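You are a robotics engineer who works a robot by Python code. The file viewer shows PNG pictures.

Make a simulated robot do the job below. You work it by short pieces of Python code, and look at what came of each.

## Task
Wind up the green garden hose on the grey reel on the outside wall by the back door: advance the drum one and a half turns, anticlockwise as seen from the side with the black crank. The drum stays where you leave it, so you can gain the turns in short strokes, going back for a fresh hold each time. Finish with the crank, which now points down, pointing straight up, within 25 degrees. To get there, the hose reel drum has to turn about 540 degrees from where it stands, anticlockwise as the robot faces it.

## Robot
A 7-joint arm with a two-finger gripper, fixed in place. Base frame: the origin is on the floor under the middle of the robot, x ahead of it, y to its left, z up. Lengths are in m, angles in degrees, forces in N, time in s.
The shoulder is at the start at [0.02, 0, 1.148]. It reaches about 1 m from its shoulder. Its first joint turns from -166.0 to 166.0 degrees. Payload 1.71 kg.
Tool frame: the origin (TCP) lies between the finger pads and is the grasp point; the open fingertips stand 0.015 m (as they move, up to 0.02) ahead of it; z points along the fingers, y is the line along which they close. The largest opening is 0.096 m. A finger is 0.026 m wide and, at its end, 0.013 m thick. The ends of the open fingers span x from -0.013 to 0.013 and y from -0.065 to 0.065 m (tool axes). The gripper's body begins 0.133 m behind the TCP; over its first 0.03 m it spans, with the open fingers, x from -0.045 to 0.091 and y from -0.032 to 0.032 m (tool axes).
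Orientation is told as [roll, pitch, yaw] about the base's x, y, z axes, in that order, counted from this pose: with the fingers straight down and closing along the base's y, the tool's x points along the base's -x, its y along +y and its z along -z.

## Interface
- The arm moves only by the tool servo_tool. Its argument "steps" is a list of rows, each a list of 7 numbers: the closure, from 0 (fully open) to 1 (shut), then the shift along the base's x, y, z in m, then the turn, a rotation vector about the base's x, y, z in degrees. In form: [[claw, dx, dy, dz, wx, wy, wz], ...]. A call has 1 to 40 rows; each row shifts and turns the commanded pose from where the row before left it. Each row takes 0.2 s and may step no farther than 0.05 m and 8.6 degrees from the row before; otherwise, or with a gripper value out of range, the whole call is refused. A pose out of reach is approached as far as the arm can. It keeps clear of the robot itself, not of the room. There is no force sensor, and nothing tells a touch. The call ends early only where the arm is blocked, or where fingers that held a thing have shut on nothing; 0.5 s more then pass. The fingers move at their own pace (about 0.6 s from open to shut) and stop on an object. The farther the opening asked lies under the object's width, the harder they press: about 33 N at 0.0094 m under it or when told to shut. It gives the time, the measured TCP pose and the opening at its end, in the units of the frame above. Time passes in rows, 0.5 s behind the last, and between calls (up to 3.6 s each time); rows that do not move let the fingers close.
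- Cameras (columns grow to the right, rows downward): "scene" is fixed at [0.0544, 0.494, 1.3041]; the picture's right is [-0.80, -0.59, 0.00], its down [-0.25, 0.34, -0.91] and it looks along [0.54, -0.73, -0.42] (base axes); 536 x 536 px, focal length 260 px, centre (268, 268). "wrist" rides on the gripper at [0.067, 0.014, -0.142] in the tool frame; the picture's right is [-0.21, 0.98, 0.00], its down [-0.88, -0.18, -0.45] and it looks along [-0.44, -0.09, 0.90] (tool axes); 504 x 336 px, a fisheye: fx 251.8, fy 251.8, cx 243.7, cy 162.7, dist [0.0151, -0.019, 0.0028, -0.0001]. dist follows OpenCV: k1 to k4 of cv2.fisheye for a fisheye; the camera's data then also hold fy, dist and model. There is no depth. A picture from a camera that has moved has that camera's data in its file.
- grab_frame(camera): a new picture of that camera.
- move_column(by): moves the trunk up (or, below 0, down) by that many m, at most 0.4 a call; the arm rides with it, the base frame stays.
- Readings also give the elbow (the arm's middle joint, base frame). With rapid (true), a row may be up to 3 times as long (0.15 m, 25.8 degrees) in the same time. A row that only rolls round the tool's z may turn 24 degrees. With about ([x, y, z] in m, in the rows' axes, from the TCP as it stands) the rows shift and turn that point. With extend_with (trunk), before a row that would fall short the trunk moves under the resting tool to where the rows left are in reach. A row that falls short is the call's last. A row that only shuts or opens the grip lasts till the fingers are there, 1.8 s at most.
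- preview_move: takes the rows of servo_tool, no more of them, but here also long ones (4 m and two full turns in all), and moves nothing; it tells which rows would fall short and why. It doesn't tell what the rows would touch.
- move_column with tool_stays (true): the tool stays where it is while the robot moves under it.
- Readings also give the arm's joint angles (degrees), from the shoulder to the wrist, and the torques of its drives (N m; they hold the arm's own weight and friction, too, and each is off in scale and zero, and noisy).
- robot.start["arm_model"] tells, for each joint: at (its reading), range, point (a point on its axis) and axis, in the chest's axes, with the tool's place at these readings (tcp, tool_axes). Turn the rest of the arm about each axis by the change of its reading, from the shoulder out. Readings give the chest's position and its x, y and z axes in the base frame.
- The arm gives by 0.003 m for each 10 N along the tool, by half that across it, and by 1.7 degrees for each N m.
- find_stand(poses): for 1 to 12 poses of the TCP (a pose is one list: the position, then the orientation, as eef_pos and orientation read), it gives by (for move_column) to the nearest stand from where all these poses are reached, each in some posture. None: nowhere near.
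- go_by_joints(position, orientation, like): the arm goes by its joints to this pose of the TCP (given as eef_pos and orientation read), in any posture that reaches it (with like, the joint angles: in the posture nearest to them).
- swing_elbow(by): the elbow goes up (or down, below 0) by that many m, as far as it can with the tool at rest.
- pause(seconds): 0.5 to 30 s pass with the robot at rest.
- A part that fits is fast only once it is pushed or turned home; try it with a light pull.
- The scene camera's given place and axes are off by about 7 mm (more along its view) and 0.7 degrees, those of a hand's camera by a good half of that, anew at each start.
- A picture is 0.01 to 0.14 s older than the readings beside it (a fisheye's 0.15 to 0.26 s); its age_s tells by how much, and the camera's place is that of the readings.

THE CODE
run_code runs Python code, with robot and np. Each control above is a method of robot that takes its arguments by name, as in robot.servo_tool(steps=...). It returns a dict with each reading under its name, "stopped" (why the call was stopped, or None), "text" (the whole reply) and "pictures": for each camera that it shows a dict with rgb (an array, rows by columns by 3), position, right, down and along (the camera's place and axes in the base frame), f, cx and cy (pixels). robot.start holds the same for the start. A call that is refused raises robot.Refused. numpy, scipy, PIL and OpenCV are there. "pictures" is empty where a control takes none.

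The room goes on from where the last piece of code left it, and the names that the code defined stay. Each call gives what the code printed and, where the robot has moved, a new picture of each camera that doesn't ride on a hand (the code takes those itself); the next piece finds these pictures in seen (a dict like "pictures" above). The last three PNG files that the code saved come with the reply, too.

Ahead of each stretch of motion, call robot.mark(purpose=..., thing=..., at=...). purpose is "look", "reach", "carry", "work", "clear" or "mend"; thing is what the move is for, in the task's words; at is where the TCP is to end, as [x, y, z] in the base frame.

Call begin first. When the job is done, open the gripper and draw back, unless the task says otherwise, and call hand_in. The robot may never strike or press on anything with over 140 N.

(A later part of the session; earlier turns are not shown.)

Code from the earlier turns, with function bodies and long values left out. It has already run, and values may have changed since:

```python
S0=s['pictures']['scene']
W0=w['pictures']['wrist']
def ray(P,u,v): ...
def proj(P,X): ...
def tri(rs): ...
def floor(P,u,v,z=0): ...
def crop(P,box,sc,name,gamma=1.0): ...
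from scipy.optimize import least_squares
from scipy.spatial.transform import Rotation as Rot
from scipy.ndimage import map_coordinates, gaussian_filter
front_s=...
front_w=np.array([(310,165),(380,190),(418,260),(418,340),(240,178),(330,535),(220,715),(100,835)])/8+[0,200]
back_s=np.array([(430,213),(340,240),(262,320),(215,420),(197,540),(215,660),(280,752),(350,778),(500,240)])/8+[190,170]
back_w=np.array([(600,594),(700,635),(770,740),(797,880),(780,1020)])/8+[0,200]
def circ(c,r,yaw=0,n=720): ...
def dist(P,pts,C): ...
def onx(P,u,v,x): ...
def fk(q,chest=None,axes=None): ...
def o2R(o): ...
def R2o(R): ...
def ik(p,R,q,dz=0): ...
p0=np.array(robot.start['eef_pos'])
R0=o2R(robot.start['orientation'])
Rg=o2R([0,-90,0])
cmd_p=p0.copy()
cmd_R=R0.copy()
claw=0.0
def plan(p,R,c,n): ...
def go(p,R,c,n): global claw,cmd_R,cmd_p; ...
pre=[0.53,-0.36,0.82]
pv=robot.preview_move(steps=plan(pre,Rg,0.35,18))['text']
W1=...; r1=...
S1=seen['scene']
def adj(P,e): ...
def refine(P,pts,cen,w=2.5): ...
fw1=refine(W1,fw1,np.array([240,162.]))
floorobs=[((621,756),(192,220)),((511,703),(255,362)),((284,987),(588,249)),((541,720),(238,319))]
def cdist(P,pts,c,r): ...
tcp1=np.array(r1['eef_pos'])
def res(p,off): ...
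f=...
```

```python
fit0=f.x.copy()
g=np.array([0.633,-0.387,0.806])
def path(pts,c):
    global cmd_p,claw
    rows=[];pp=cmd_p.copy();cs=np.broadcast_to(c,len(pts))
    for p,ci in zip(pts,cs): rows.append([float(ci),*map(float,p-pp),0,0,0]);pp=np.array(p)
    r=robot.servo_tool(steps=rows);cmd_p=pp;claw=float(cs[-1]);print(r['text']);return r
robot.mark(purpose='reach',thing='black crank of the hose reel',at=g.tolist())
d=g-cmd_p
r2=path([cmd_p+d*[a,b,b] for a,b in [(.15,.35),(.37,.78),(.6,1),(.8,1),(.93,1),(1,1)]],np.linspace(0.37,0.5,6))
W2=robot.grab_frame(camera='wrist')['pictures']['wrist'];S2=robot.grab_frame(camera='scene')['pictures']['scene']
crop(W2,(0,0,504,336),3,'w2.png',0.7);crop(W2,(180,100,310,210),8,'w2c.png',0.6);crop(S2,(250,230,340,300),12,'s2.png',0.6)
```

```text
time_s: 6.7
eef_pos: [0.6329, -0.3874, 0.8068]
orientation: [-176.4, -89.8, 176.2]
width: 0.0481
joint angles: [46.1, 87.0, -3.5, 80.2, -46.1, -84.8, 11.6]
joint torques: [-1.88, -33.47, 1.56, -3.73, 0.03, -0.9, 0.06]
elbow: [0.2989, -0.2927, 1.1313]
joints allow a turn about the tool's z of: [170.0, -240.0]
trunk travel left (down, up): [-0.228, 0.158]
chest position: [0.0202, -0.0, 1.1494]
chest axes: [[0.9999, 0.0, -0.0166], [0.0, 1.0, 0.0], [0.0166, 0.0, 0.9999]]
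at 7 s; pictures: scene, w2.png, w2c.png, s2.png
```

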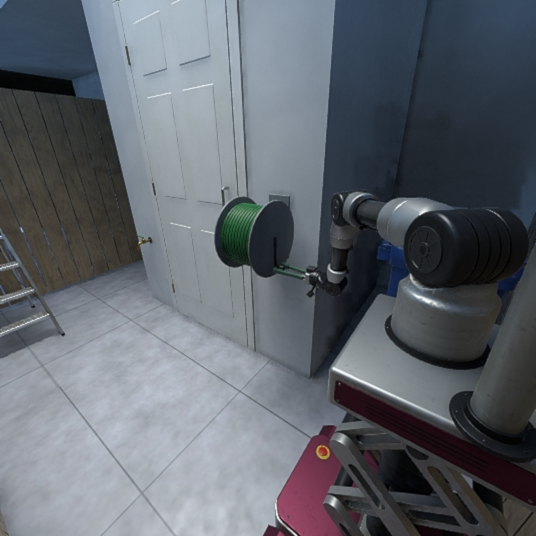

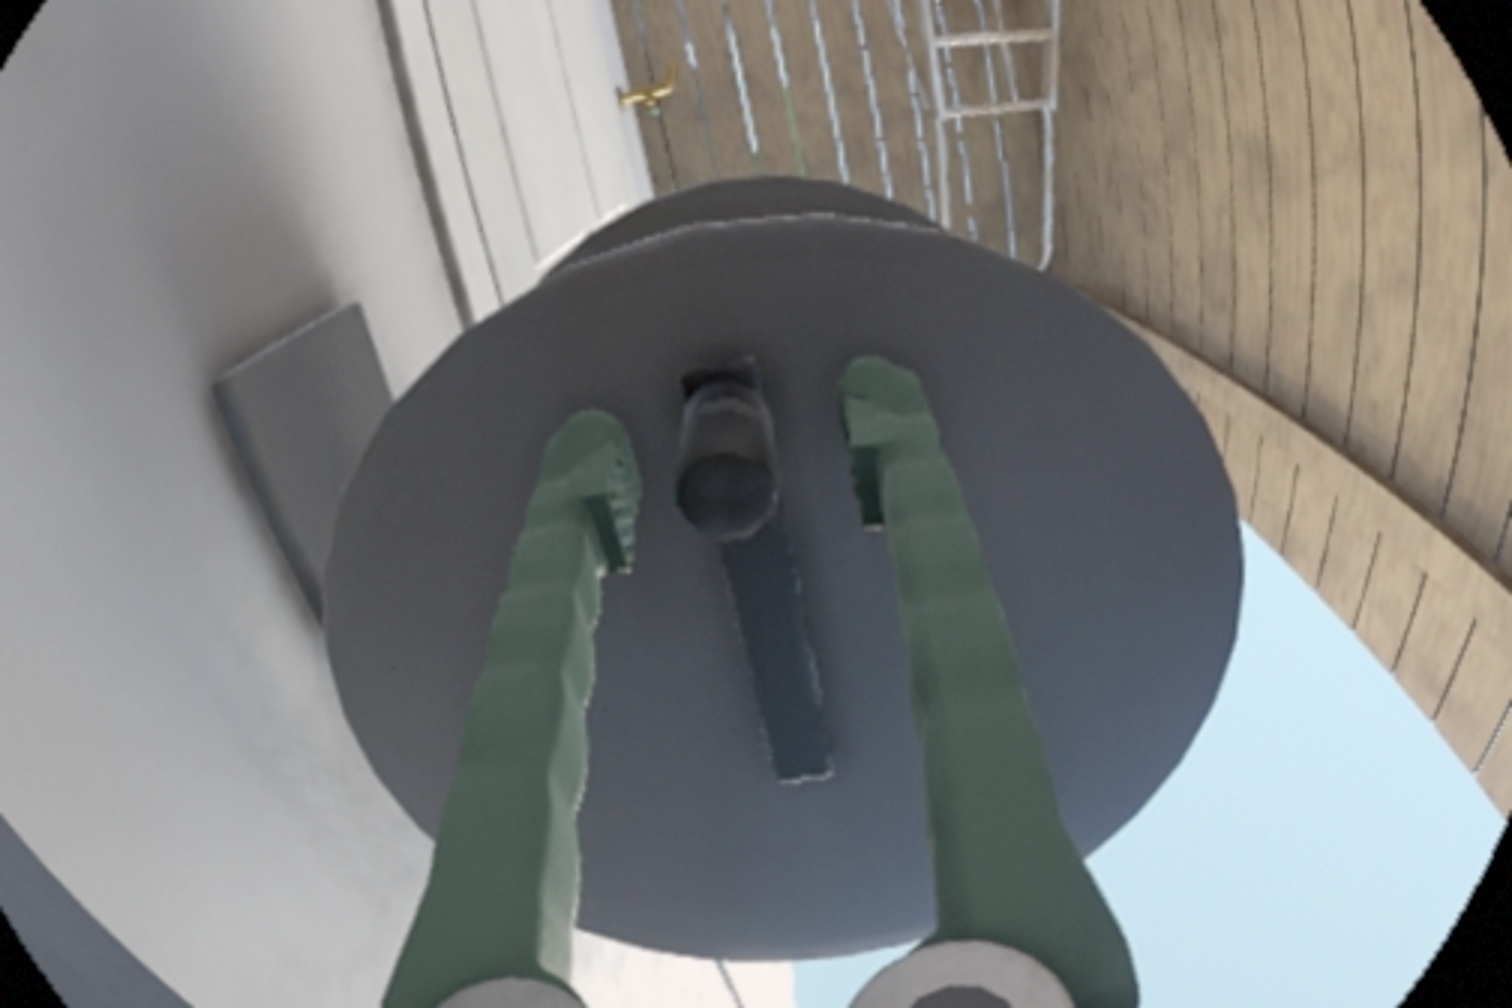

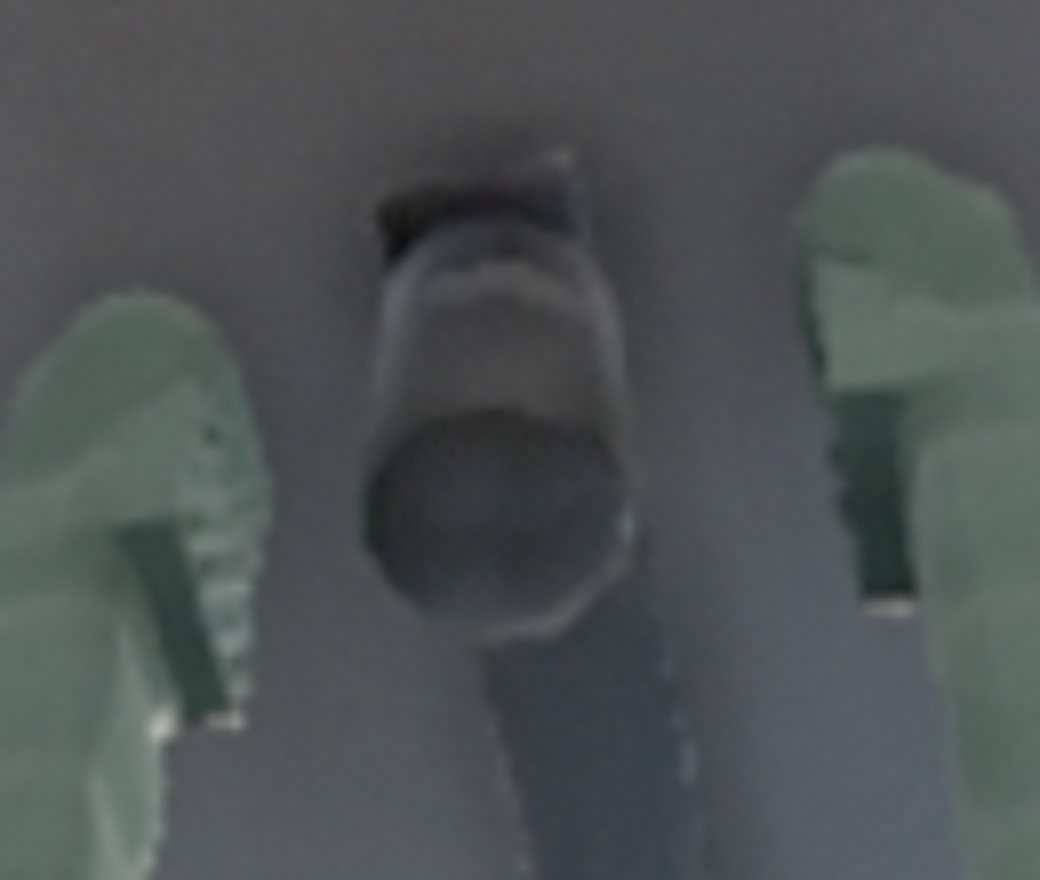

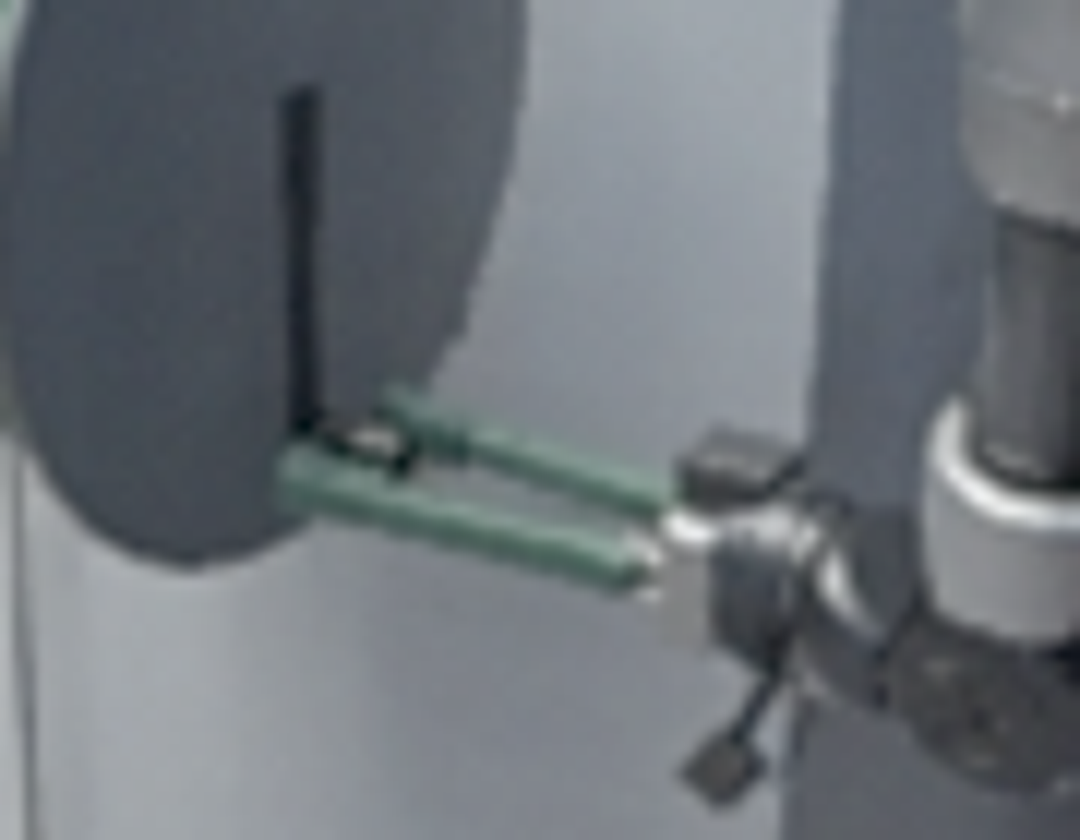

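```python
fw2=np.array([(510,302),(440,355),(400,400),(345,497),(326,600),(333,680),(365,757),(410,815),(610,938),(680,953),(770,961),(850,955),(910,945),(1110,843),(1170,780),(1220,690),(1242,600),(1232,490),(1200,420),(1140,337),(1070,285),(1000,252)])/3
fw2=refine(W2,fw2,np.array([261,196.]))
Rt1=o2R(r1['orientation']);Rt2=o2R(r2['orientation']);tcp2=np.array(r2['eef_pos'])
def res2(p):
    c=p[:3];R_,L,rc,xt,xb,a=p[3:9];ew=p[9:15]
    w1=adj(W1,ew);w2=adj(W2,ew)
    kt=np.array([xt,c[1]-rc*np.sin(a),c[2]-rc*np.cos(a)]);kb=kt.copy();kb[0]=xb
    o=[res(p[:21],0),cdist(w2,fw2,c,R_)/.5,(proj(w2,kt)[0]-[180+499/8,100+526/8])/.5,(proj(w2,kb)[0]-[180+500/8,100+322/8])/.8]
    xt_,zt_,dl=p[21:24]
    for w,tcp,Rt,wd,obs in ((w2,tcp2,Rt2,0.0481,np.array([[244,725],[862,608]])/8+[180,100]),(w1,tcp1,Rt1,0.0619,np.array([[240,733],[823,630]])/6+[160,70])):
        X=tcp+np.array([[xt_,-wd/2*.88-dl,zt_],[xt_,wd/2*.88+dl,zt_]])@Rt.T
        o.append((proj(w,X)-obs).ravel()/.7)
    o.append([(xt_-0.012)/0.002,(zt_+0.018)/0.005])
    return np.concatenate(o)
f2=least_squares(res2,np.r_[fit0,0.012,-0.018,0.002],x_scale=0.01,loss='soft_l1')
sd=np.sqrt(np.diag(np.linalg.inv(f2.jac.T@f2.jac)))
print(f2.x[:9],'\n sd',sd[:9],'\n',f2.x[9:15],f2.x[15:21],f2.x[21:],np.sqrt(np.mean(f2.fun**2)));print(np.round(f2.fun,1))
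```

```text
[ 0.6748 -0.3914  0.9289  0.1689  0.192   0.1225  0.6228  0.6656 -0.002 ] 
 sd [0.0012 0.0012 0.0014 0.0006 0.0018 0.0007 0.0017 0.0021 0.0052] 
 [-0.002   0.0011 -0.001  -0.001   0.0002 -0.014 ] [ 0.0011  0.0055  0.0013  0.0028 -0.0013  0.0124] [ 0.0003 -0.0318 -0.0005] 1.0137567979447641
[ 0.2  0.3  1.   0.6  0.2 -0.2 -1.   0.6  0.9  0.3  0.2 -0.2  0.2  0.3
  0.3 -0.3 -0.6  0.   0.4 -0.4  0.5  0.9 -1.   0.7  0.1  0.4  0.2 -0.1
 -0.1 -0.3  0.2  0.4 -0.  -0.6 -0.4  0.9  0.  -1.   0.2  0.5  0.7  0.9
  0.6  0.  -3.5 -0.2  0.2  0.5  0.3  0.2 -0.7 -0.4 -1.1 -0.8 -1.  -0.7
 -1.   0.2  1.2 -0.1 -0.   0.9  0.8 -0.4 -0.5 -1.7  0.5 -0.4  0.5 -0.1
  0.3 -0.4  0.1  1.1  0.  -0.7 -0.3  0.7 -0.5 -0.3 -0.3  0.4 -0.2 -0.2
 -0.1 -0.7  0.4 -0.3 -0.2  0.  -2.7  0.2  0.9  0.2  0.3 -0.1  1.4 -0.
 -0.  -0.3 -0.2  0.5 -1.3 -0.1 -0.2 -0.4 -0.1 -0.6  0.2 -0.2 -3.9  1.1
  1.3  1.3  1.8  0.5 -0.2 -0.2  0.4  0.4  0.3  0.   0.8 -1.   1.  -0.9
  1.1  1.4 -3.3 -0.7 -0.7  0.2 -5.9 -2.8]
at 7 s; pictures: none, as the robot has not moved
```

```python
def res2(p):
    c=p[:3];R_,L,rc,xt,xb,a=p[3:9];ew=p[9:15]
    w1=adj(W1,ew);w2=adj(W2,ew)
    kt=np.array([xt,c[1]-rc*np.sin(a),c[2]-rc*np.cos(a)]);kb=kt.copy();kb[0]=xb
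    o=[res(p[:21],0),cdist(w2,fw2,c,R_)/.5,(proj(w2,kt)[0]-[180+499/8,100+526/8])/.5,(proj(w2,kb)[0]-[180+500/8,100+322/8])/.8]
    xt_,zt_,dl=p[21:24]
    for w,tcp,Rt,wd,obs in ((w2,tcp2,Rt2,0.0481,np.array([[244,725],[862,608],[176,515],[827,392]])/8+[180,100]),(w1,tcp1,Rt1,0.0619,np.array([[240,733],[823,630],[198,585],[802,465]])/6+[160,70])):
        h=wd/2*.88+dl
        X=tcp+np.array([[-xt_,-h,zt_],[-xt_,h,zt_],[xt_,-h,zt_],[xt_,h,zt_]])@Rt.T
        o.append((proj(w,X)-obs).ravel()/.8)
    o.append([(xt_-0.011)/0.003,(zt_+0.018)/0.005])
    return np.concatenate(o)
f2=least_squares(res2,np.r_[fit0,0.012,-0.018,0.002],x_scale=0.01,loss='soft_l1')
sd=np.sqrt(np.diag(np.linalg.inv(f2.jac.T@f2.jac)))
print(f2.x[:9],'\n sd',sd[:9],'\n',f2.x[9:15],f2.x[15:21],f2.x[21:],np.sqrt(np.mean(f2.fun**2)));print(np.round(f2.fun,1))
```

```text
[ 0.6741 -0.3904  0.9297  0.1689  0.1917  0.1226  0.622   0.6647 -0.0049] 
 sd [0.0006 0.0007 0.0013 0.0005 0.0017 0.0007 0.0013 0.0018 0.0047] 
 [-0.0004  0.0018 -0.0014 -0.0013 -0.0009 -0.0112] [ 0.0006  0.0052  0.0005  0.0028 -0.0008  0.0128] [ 0.0088 -0.0188  0.0022] 0.863332861657546
[ 0.3  0.4  1.   0.6  0.2 -0.2 -1.   0.6  0.9  0.3  0.2 -0.2  0.2  0.4
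  0.3 -0.2 -0.7  0.   0.3 -0.5  0.4  0.7 -1.2  0.6  0.1  0.4  0.2 -0.1
 -0.1 -0.3  0.2  0.4  0.  -0.6 -0.2  1.   0.1 -0.9  0.2  0.5  0.7  0.9
  0.7  0.1 -3.5 -0.2  0.3  0.5  0.3  0.2 -0.8 -0.4 -1.1 -0.9 -1.1 -0.8
 -1.1  0.2  1.2 -0.1  0.   0.9  0.8 -0.3 -0.5 -1.8  0.6 -0.4  0.5 -0.1
  0.4 -0.5  0.1  1.3  0.1 -0.5 -0.3  0.6 -0.3 -0.1 -0.2  0.3 -0.5 -0.1
 -0.  -0.1  0.6 -0.5 -0.2 -0.2 -2.1  0.1  0.9  0.1  0.3 -0.1  1.5 -0.1
 -0.  -0.3 -0.2  0.5 -1.3 -0.1 -0.2 -0.4 -0.1 -0.6  0.1 -0.2 -4.   1.1
  1.3  1.3  1.8  0.6 -0.1 -0.1  0.4  0.4  0.4  0.   0.8 -1.   0.7 -0.5
  1.4  1.1  1.3 -0.1  2.2  0.5 -1.2 -0.6 -1.2  0.2 -3.1 -1.6 -0.9  0.3
 -0.7 -0.2]
at 7 s; pictures: none, as the robot has not moved
```

```python
ew=f2.x[9:15];es=f2.x[15:21]
def tri2(rs):
    A=np.zeros((2,2));b=np.zeros(2)
    for o,d in rs:
        d=d[:2]/np.linalg.norm(d[:2]);M=np.eye(2)-np.outer(d,d);A+=M;b+=M@o[:2]
    return np.linalg.solve(A,b)
print('corner',tri2([ray(adj(W1,ew),100/3,565/3),ray(adj(W1,ew),300/3,860/3),ray(adj(W2,ew),90/3,915/3),ray(adj(S0,es),640/2,500/2)]),floor(adj(S0,es),621/2,756/2))
C=np.array([0.635,-0.390,0.9295]);rc=0.1226
def kp(phi): a=np.radians(phi);return C+[0,-rc*np.sin(a),-rc*np.cos(a)]
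def ease(n,a=True,b=True):
    w=np.ones(n)
    if a:w[:2]=[.4,.75]
    if b:w[-2:]=[.75,.4]
    return np.cumsum(w)/w.sum()
def arc(ph0,ph1,dh,n,c,start=None):
    s=np.r_[0,ease(n)];pp=kp(ph0) if start is None else start;rows=[]
    for i in range(n):
        p=kp(ph0+(ph1-ph0)*s[i+1]);rows.append([c,*map(float,p-pp),float(-dh*(s[i+1]-s[i])),0,0]);pp=p
    return rows
print(robot.preview_move(steps=arc(0,200,168,24,0.5,cmd_p))['text'])
print(robot.preview_move(steps=[[0.5,*map(float,kp(200)-cmd_p),135,0,0]]+arc(200,540,305,39,0.5))['text'])
```

```text
corner [ 0.5496 -0.5865] [ 0.5484 -0.5998  0.    ]
every row is in reach
every row is in reach
at 7 s; pictures: scene
```

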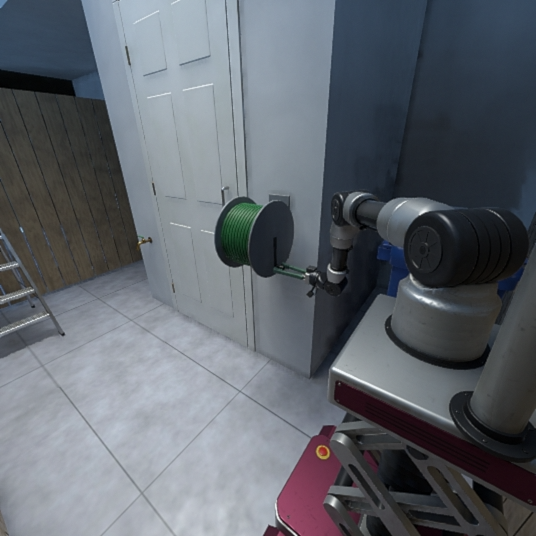

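```python
w0=adj(W0,ew);s0=adj(S0,es)
print('wheels',floor(w0,86/2,135/2,0.1),floor(w0,8/2,200/2,0.1))
for z in (1.0,0.9,0.8,0.7): print(z,floor(s0,757/2,495/2,z),floor(s0,800/2,455/2,z),floor(s0,830/2,510/2,z), proj(w0,floor(s0,757/2,495/2,z)))
crop(S0,(360,210,440,310),10,'s0.png',0.6);crop(W0,(0,0,100,130),8,'w0.png',0.6)
```

```text
wheels [ 0.2348 -0.7825  0.1   ] [ 0.2696 -1.2011  0.1   ]
1.0 [ 0.2361 -0.3549  1.    ] [ 0.2297 -0.6382  1.    ] [ 0.1289 -0.3501  1.    ] [[-106.6641   76.3811]]
0.9 [ 0.2974 -0.639   0.9   ] [ 0.2889 -1.0171  0.9   ] [ 0.1543 -0.6327  0.9   ] [[-85.93   130.7023]]
0.8 [ 0.3586 -0.9232  0.8   ] [ 0.348  -1.3959  0.8   ] [ 0.1797 -0.9152  0.8   ] [[-72.0963 156.3921]]
0.7 [ 0.4199 -1.2073  0.7   ] [ 0.4072 -1.7748  0.7   ] [ 0.2051 -1.1978  0.7   ] [[-62.9583 171.0099]]
at 7 s; pictures: s0.png, w0.png
```

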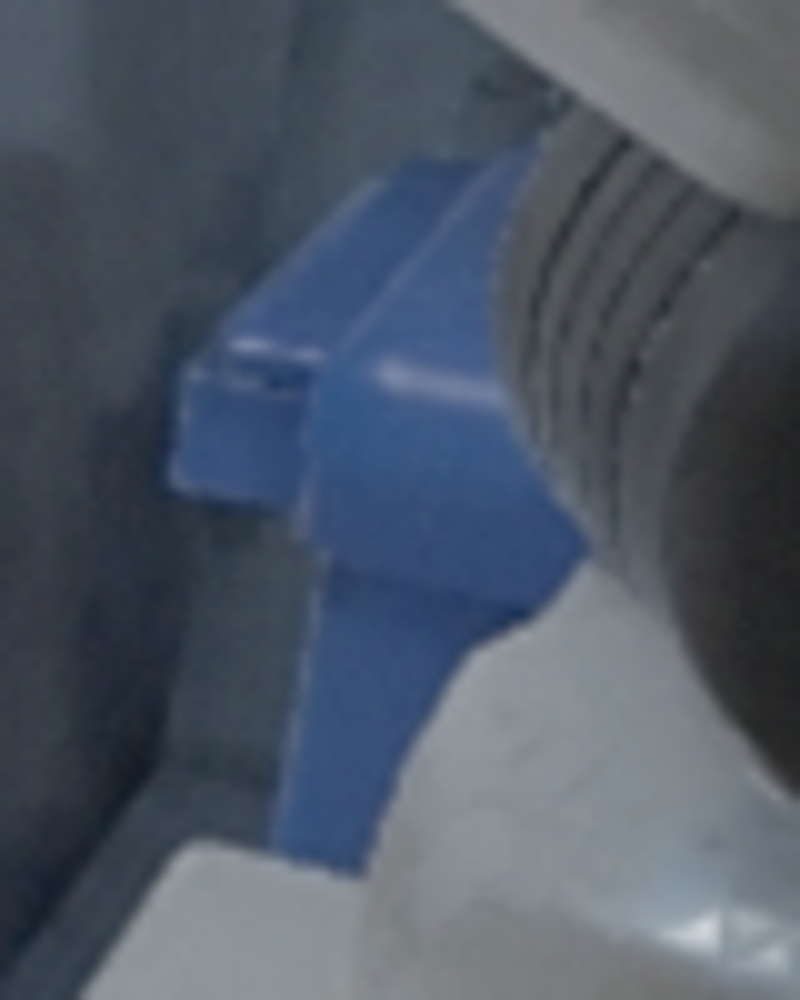

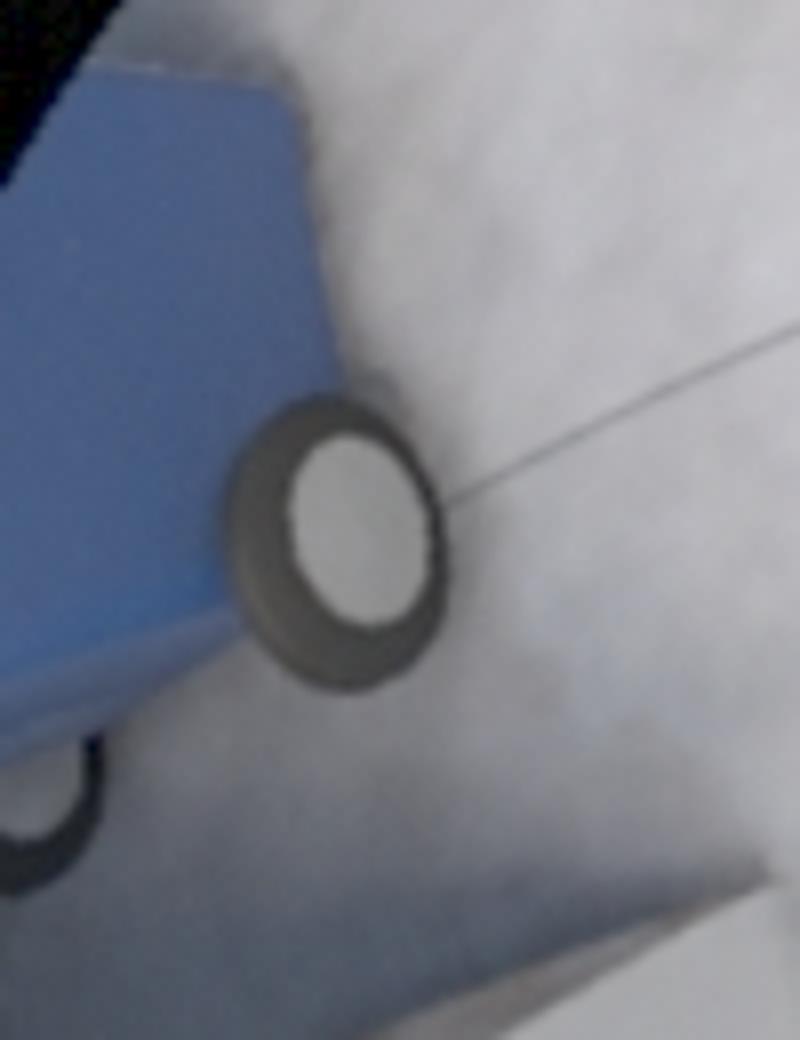

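```python
CL=0.88
robot.mark(purpose='reach',thing='black crank of the hose reel',at=kp(0).tolist())
r3=path([kp(0),kp(0)],[0.68,CL])
W3=robot.grab_frame(camera='wrist')['pictures']['wrist'];crop(W3,(180,100,310,210),8,'w3c.png',0.6)
if 0.015<r3['width']<0.025:
    robot.mark(purpose='work',thing='hose reel drum, by its black crank',at=kp(55).tolist())
    r4=robot.servo_tool(steps=arc(0,55,46,8,CL));print(r4['text']);cmd_p=kp(55);print(cmd_p)
    W4=robot.grab_frame(camera='wrist')['pictures']['wrist'];crop(W4,(180,100,310,210),8,'w4c.png',0.6);crop(W4,(0,0,504,336),2,'w4.png',0.7)
```

```text
time_s: 7.5
eef_pos: [0.6348, -0.3901, 0.8071]
orientation: [-115.2, -89.8, 115.5]
width: 0.0209
joint angles: [46.1, 87.1, -3.8, 79.4, -46.7, -84.4, 12.2]
joint torques: [-1.64, -36.31, 1.61, -4.94, 0.61, -1.29, 0.12]
elbow: [0.2936, -0.2946, 1.1318]
joints allow a turn about the tool's z of: [170.0, -240.0]
trunk travel left (down, up): [-0.228, 0.158]
chest position: [0.0203, -0.0, 1.1494]
chest axes: [[0.9999, 0.0, -0.0167], [0.0, 1.0, 0.0], [0.0167, 0.0, 0.9999]]
time_s: 9.4
eef_pos: [0.6334, -0.492, 0.8597]
orientation: [-89.6, -43.4, 89.7]
width: 0.0217
joint angles: [45.9, 86.5, -16.7, 66.5, -44.6, -83.4, -16.0]
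joint torques: [-0.7, -41.01, 0.5, -5.71, 1.31, -1.68, 0.49]
elbow: [0.292, -0.2996, 1.1351]
joints allow a turn about the tool's z of: [200.0, -200.0]
trunk travel left (down, up): [-0.228, 0.158]
chest position: [0.0192, -0.0005, 1.1478]
chest axes: [[0.9999, 0.0, -0.0171], [0.0, 1.0, 0.0002], [0.0171, -0.0002, 0.9999]]
[ 0.635  -0.4904  0.8592]
at 9 s; pictures: scene, w3c.png, w4c.png, w4.png
```

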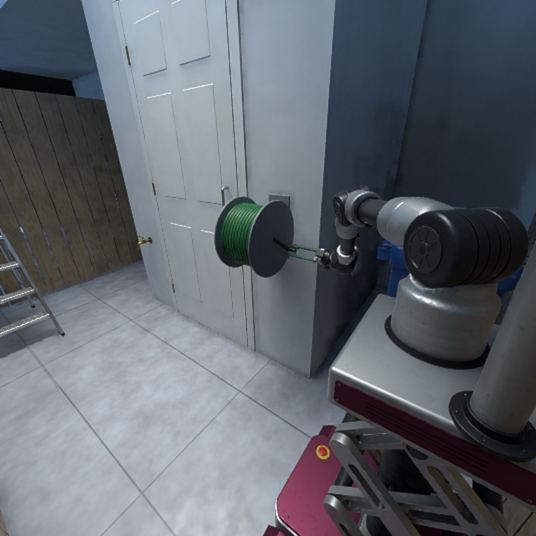

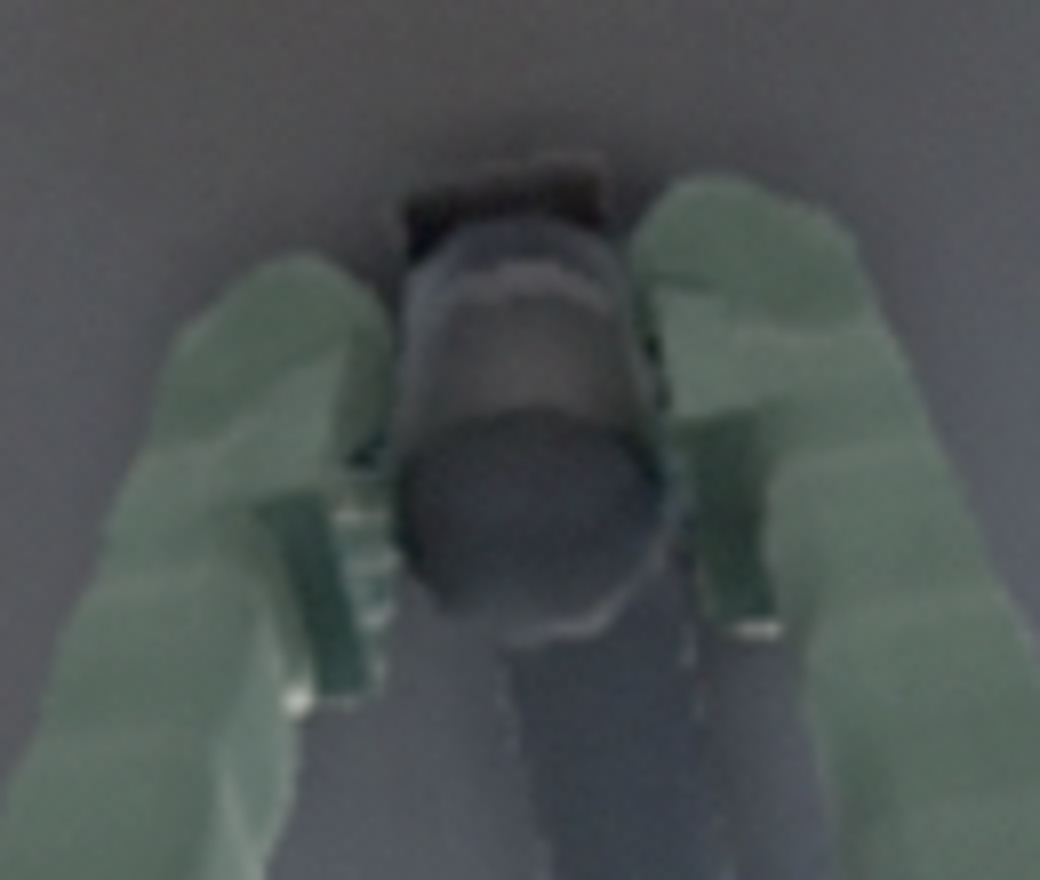

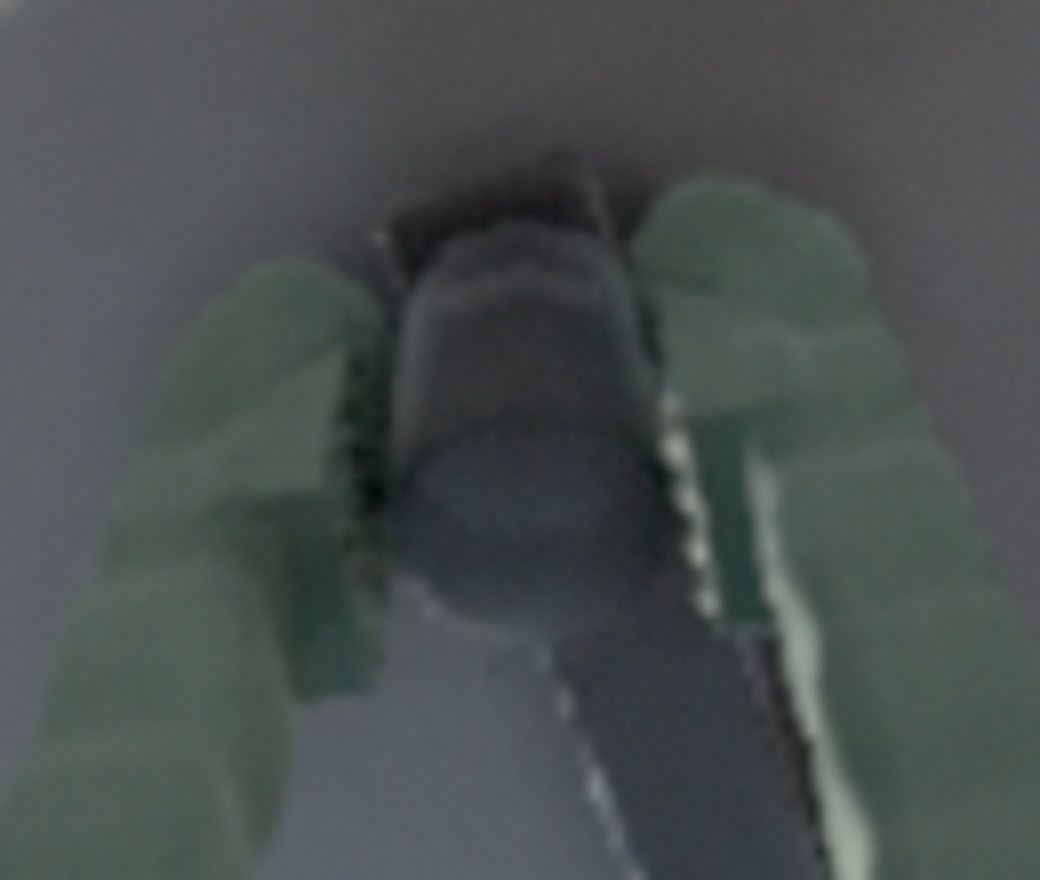

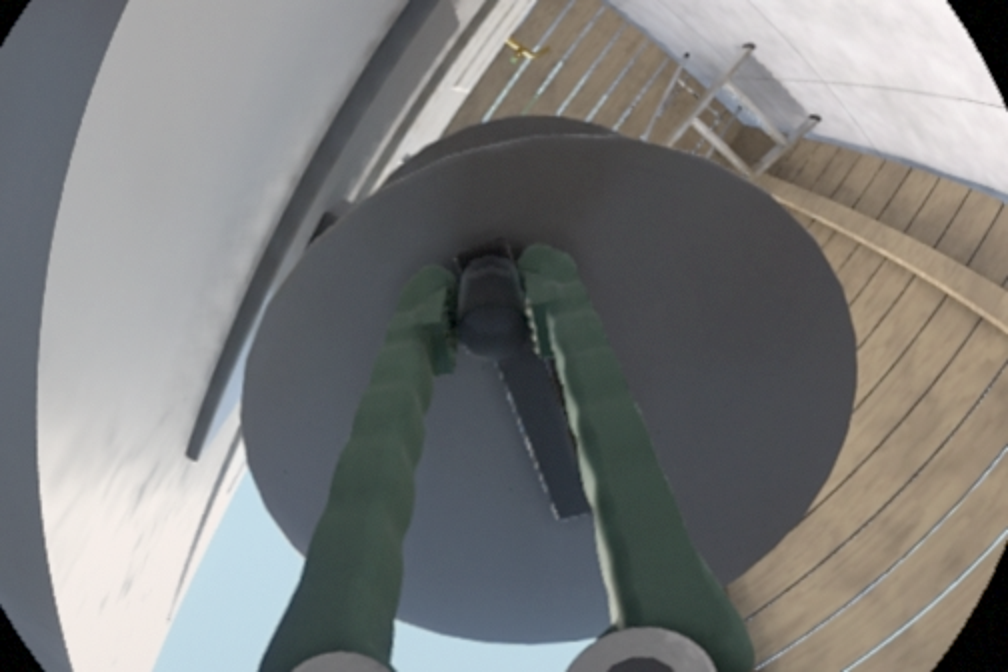

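```python
robot.mark(purpose='work',thing='hose reel drum, by its black crank',at=kp(200).tolist())
r5=robot.servo_tool(steps=arc(55,200,126,18,CL));print(r5['text']);cmd_p=kp(200);print(cmd_p)
W5=robot.grab_frame(camera='wrist')['pictures']['wrist'];crop(W5,(180,100,310,210),8,'w5c.png',0.6);crop(W5,(0,0,504,336),2,'w5.png',0.7)
S5=robot.grab_frame(camera='scene')['pictures']['scene'];crop(S5,(230,180,350,290),9,'s5.png',0.6)
```

```text
time_s: 13.4
eef_pos: [0.6329, -0.3491, 1.0473]
orientation: [-89.6, 82.3, 90.2]
width: 0.0217
joint angles: [10.5, 67.1, -49.2, 109.0, -23.8, -101.4, -127.1]
joint torques: [-3.12, -28.52, -3.12, -3.1, -0.14, -0.8, 0.23]
elbow: [0.3899, -0.0964, 1.2813]
joints allow a turn about the tool's z of: [360.0, -100.0]
trunk travel left (down, up): [-0.228, 0.158]
chest position: [0.0184, 0.0011, 1.1483]
chest axes: [[0.9999, 0.0, -0.0165], [0.0, 1.0, -0.0001], [0.0165, 0.0001, 0.9999]]
[ 0.635  -0.3481  1.0447]
at 13 s; pictures: scene, w5c.png, w5.png, s5.png
```

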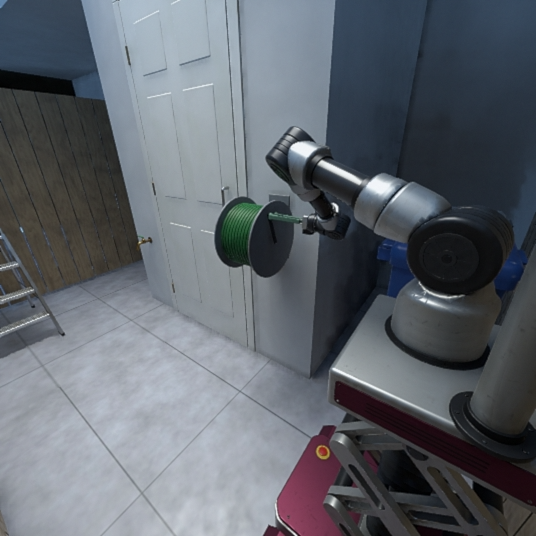

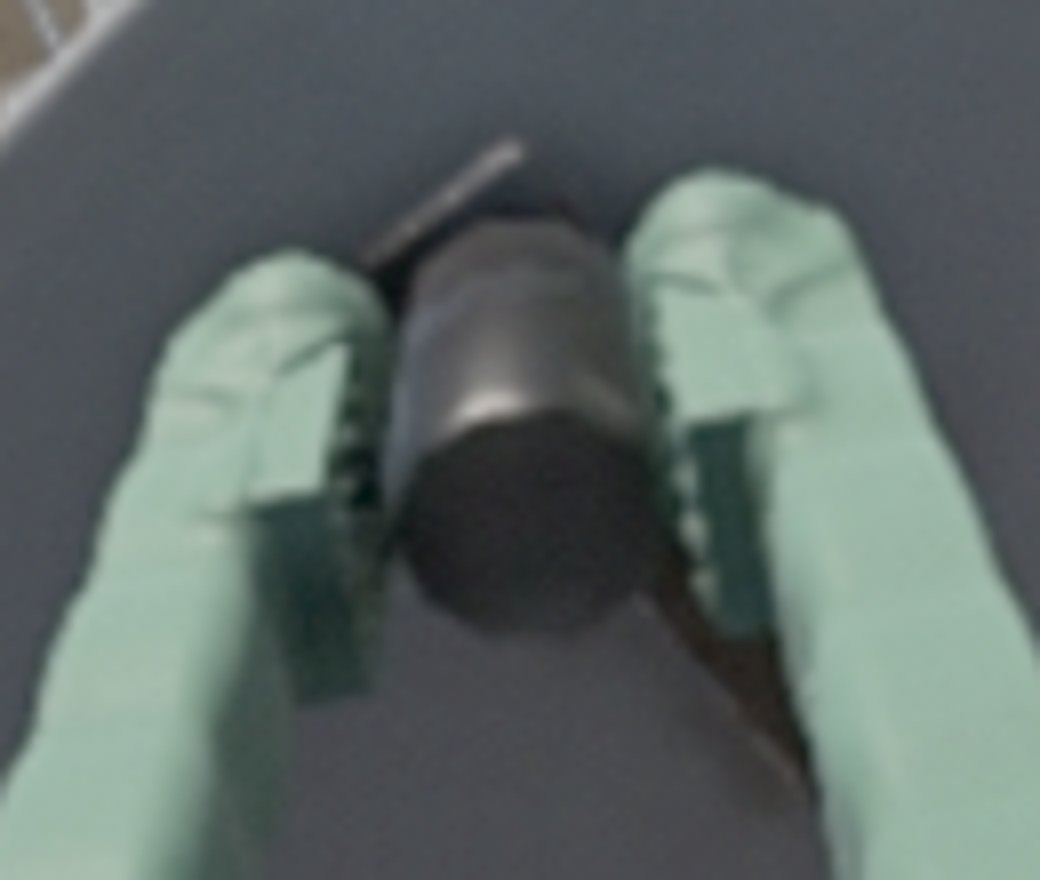

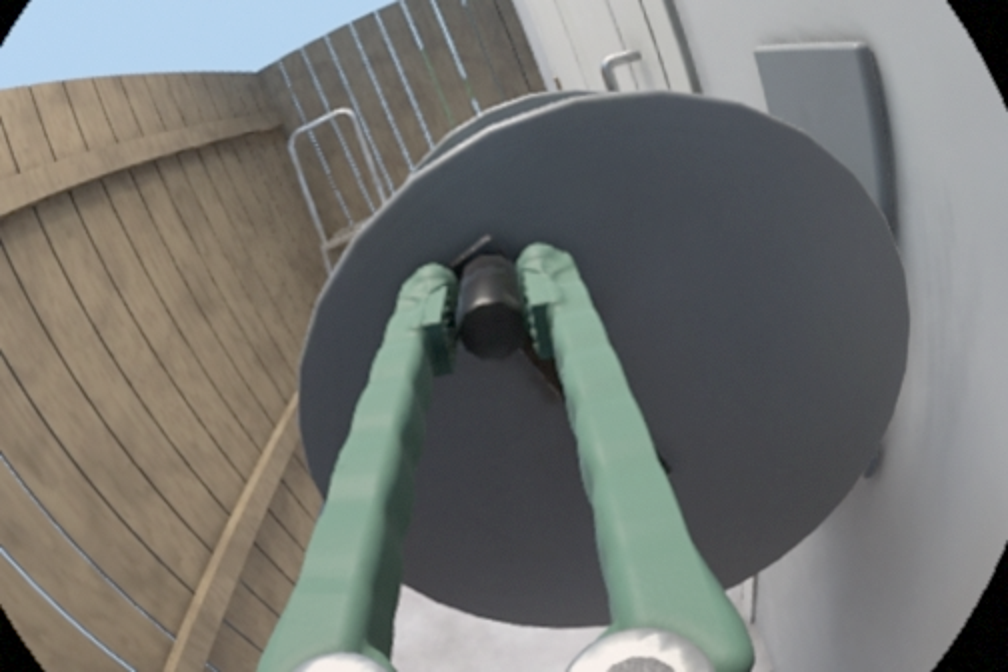

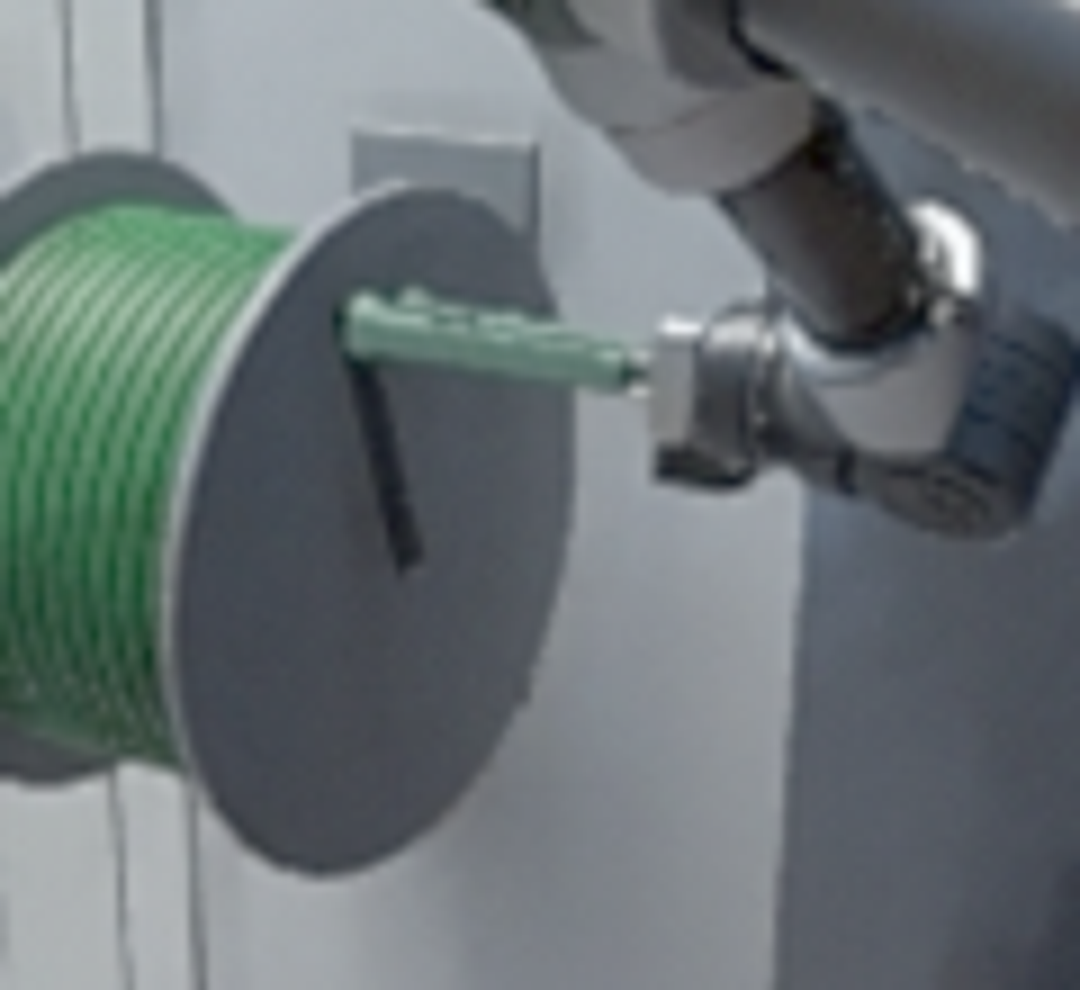

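```python
C=np.array([0.635,-0.390,0.9307]);rc=0.1238
rows=[[0.5,*map(float,kp(200)-cmd_p),0,0,0]]
s=np.r_[0,ease(15)]
rows+=[[0.5,0,0,0,float(300*d),0,0] for d in np.diff(s)]
rows.insert(1,[0.5,0,0,0,0,0,0])
pv=robot.preview_move(steps=rows)['text'];print(pv)
if 'every row is in reach' in pv:
    robot.mark(purpose='reach',thing='black crank of the hose reel (fresh hold)',at=kp(200).tolist())
    r6=robot.servo_tool(steps=rows);print(r6['text']);cmd_p=kp(200);print(cmd_p)
    W6=robot.grab_frame(camera='wrist')['pictures']['wrist'];crop(W6,(180,100,310,210),8,'w6c.png',0.6);crop(W6,(0,0,504,336),2,'w6.png',0.7)
    print(robot.preview_move(steps=arc(200,540,300,38,0.5))['text'])
```

```text
every row is in reach
time_s: 17.1
eef_pos: [0.6326, -0.3486, 1.0476]
orientation: [89.8, 38.1, -90.6]
width: 0.0476
joint angles: [65.1, 56.2, 25.9, 109.2, -53.0, -63.5, 128.4]
joint torques: [-1.93, -29.21, 4.96, -3.75, -0.41, -1.05, 0.03]
elbow: [0.183, -0.3134, 1.3472]
joints allow a turn about the tool's z of: [200.0, -360.0]
trunk travel left (down, up): [-0.228, 0.158]
chest position: [0.0185, 0.0009, 1.1483]
chest axes: [[0.9999, 0.0, -0.0165], [0.0, 1.0, 0.0001], [0.0165, -0.0001, 0.9999]]
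[ 0.635  -0.3477  1.047 ]
every row is in reach
at 17 s; pictures: scene, w6c.png, w6.png
```

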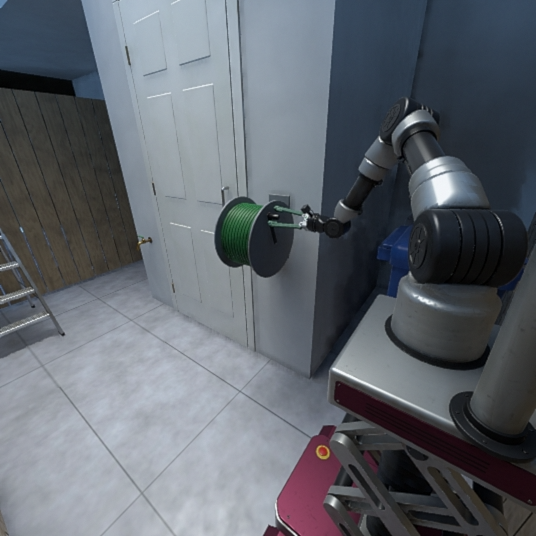

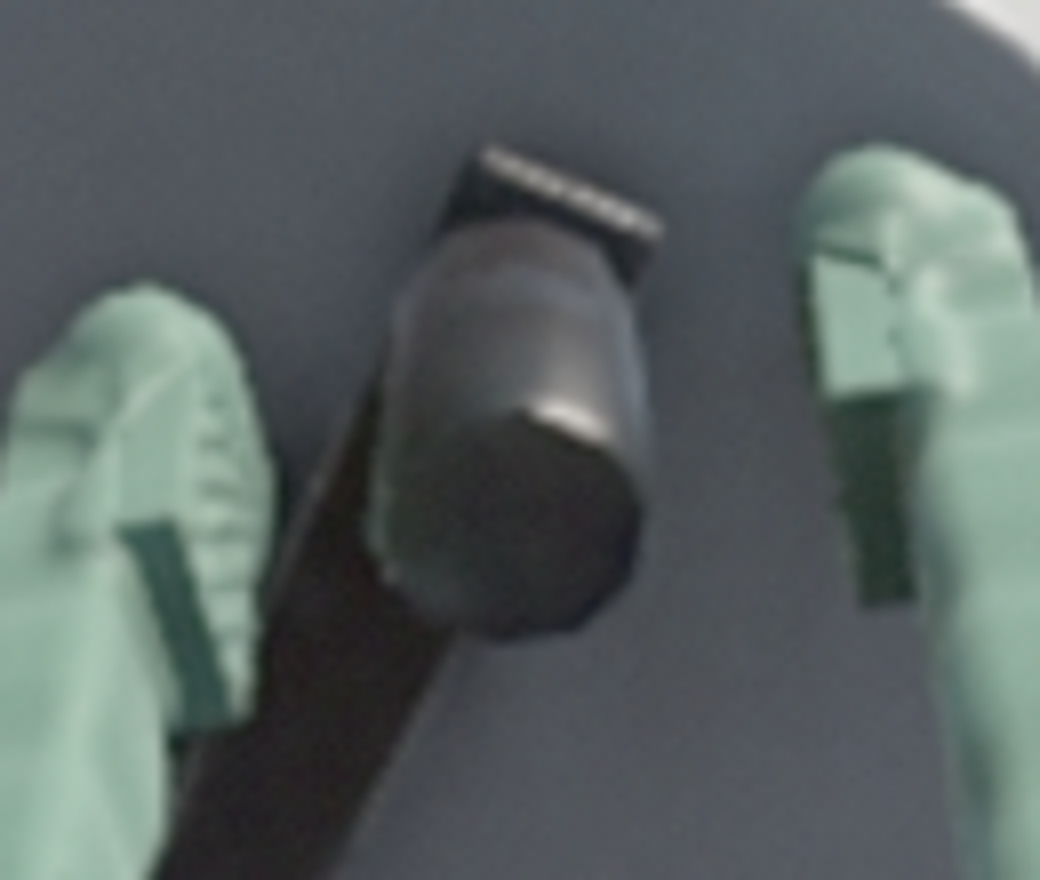

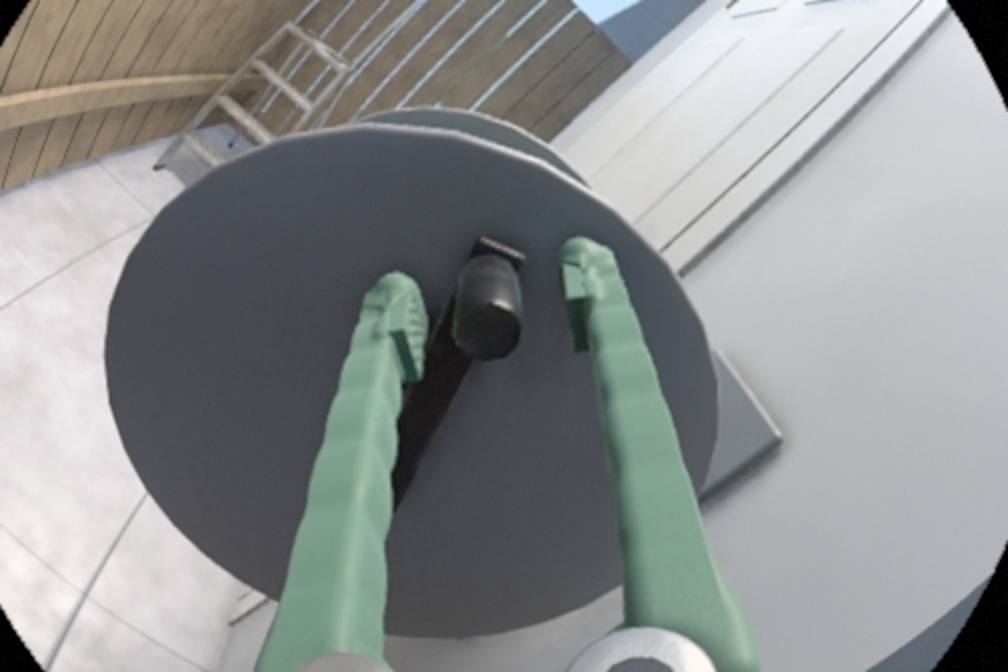

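```python
robot.mark(purpose='work',thing='hose reel drum, by its black crank',at=kp(540).tolist())
r7=robot.servo_tool(steps=[[CL,0,0,0,0,0,0]]+arc(200,540,300,39,CL));print(r7['text']);cmd_p=kp(540);print(cmd_p)
W7=robot.grab_frame(camera='wrist')['pictures']['wrist'];crop(W7,(0,0,504,336),2,'w7.png',0.7)
S7=robot.grab_frame(camera='scene')['pictures']['scene'];crop(S7,(230,180,350,290),9,'s7.png',0.6)
```

```text
time_s: 25.9
eef_pos: [0.6331, -0.3906, 1.0546]
orientation: [-88.2, 83.0, 91.5]
width: 0.022
joint angles: [8.4, 77.6, -63.0, 103.0, -14.5, -104.7, -112.6]
joint torques: [-3.04, -30.49, -5.0, -1.71, 0.25, -1.0, 0.5]
elbow: [0.4069, -0.0903, 1.221]
joints allow a turn about the tool's z of: [360.0, -100.0]
trunk travel left (down, up): [-0.228, 0.158]
chest position: [0.0195, -0.0001, 1.1516]
chest axes: [[0.9999, 0.0, -0.0166], [0.0, 1.0, 0.0], [0.0166, 0.0, 0.9999]]
[ 0.635  -0.39    1.0545]
at 26 s; pictures: scene, w7.png, s7.png
```

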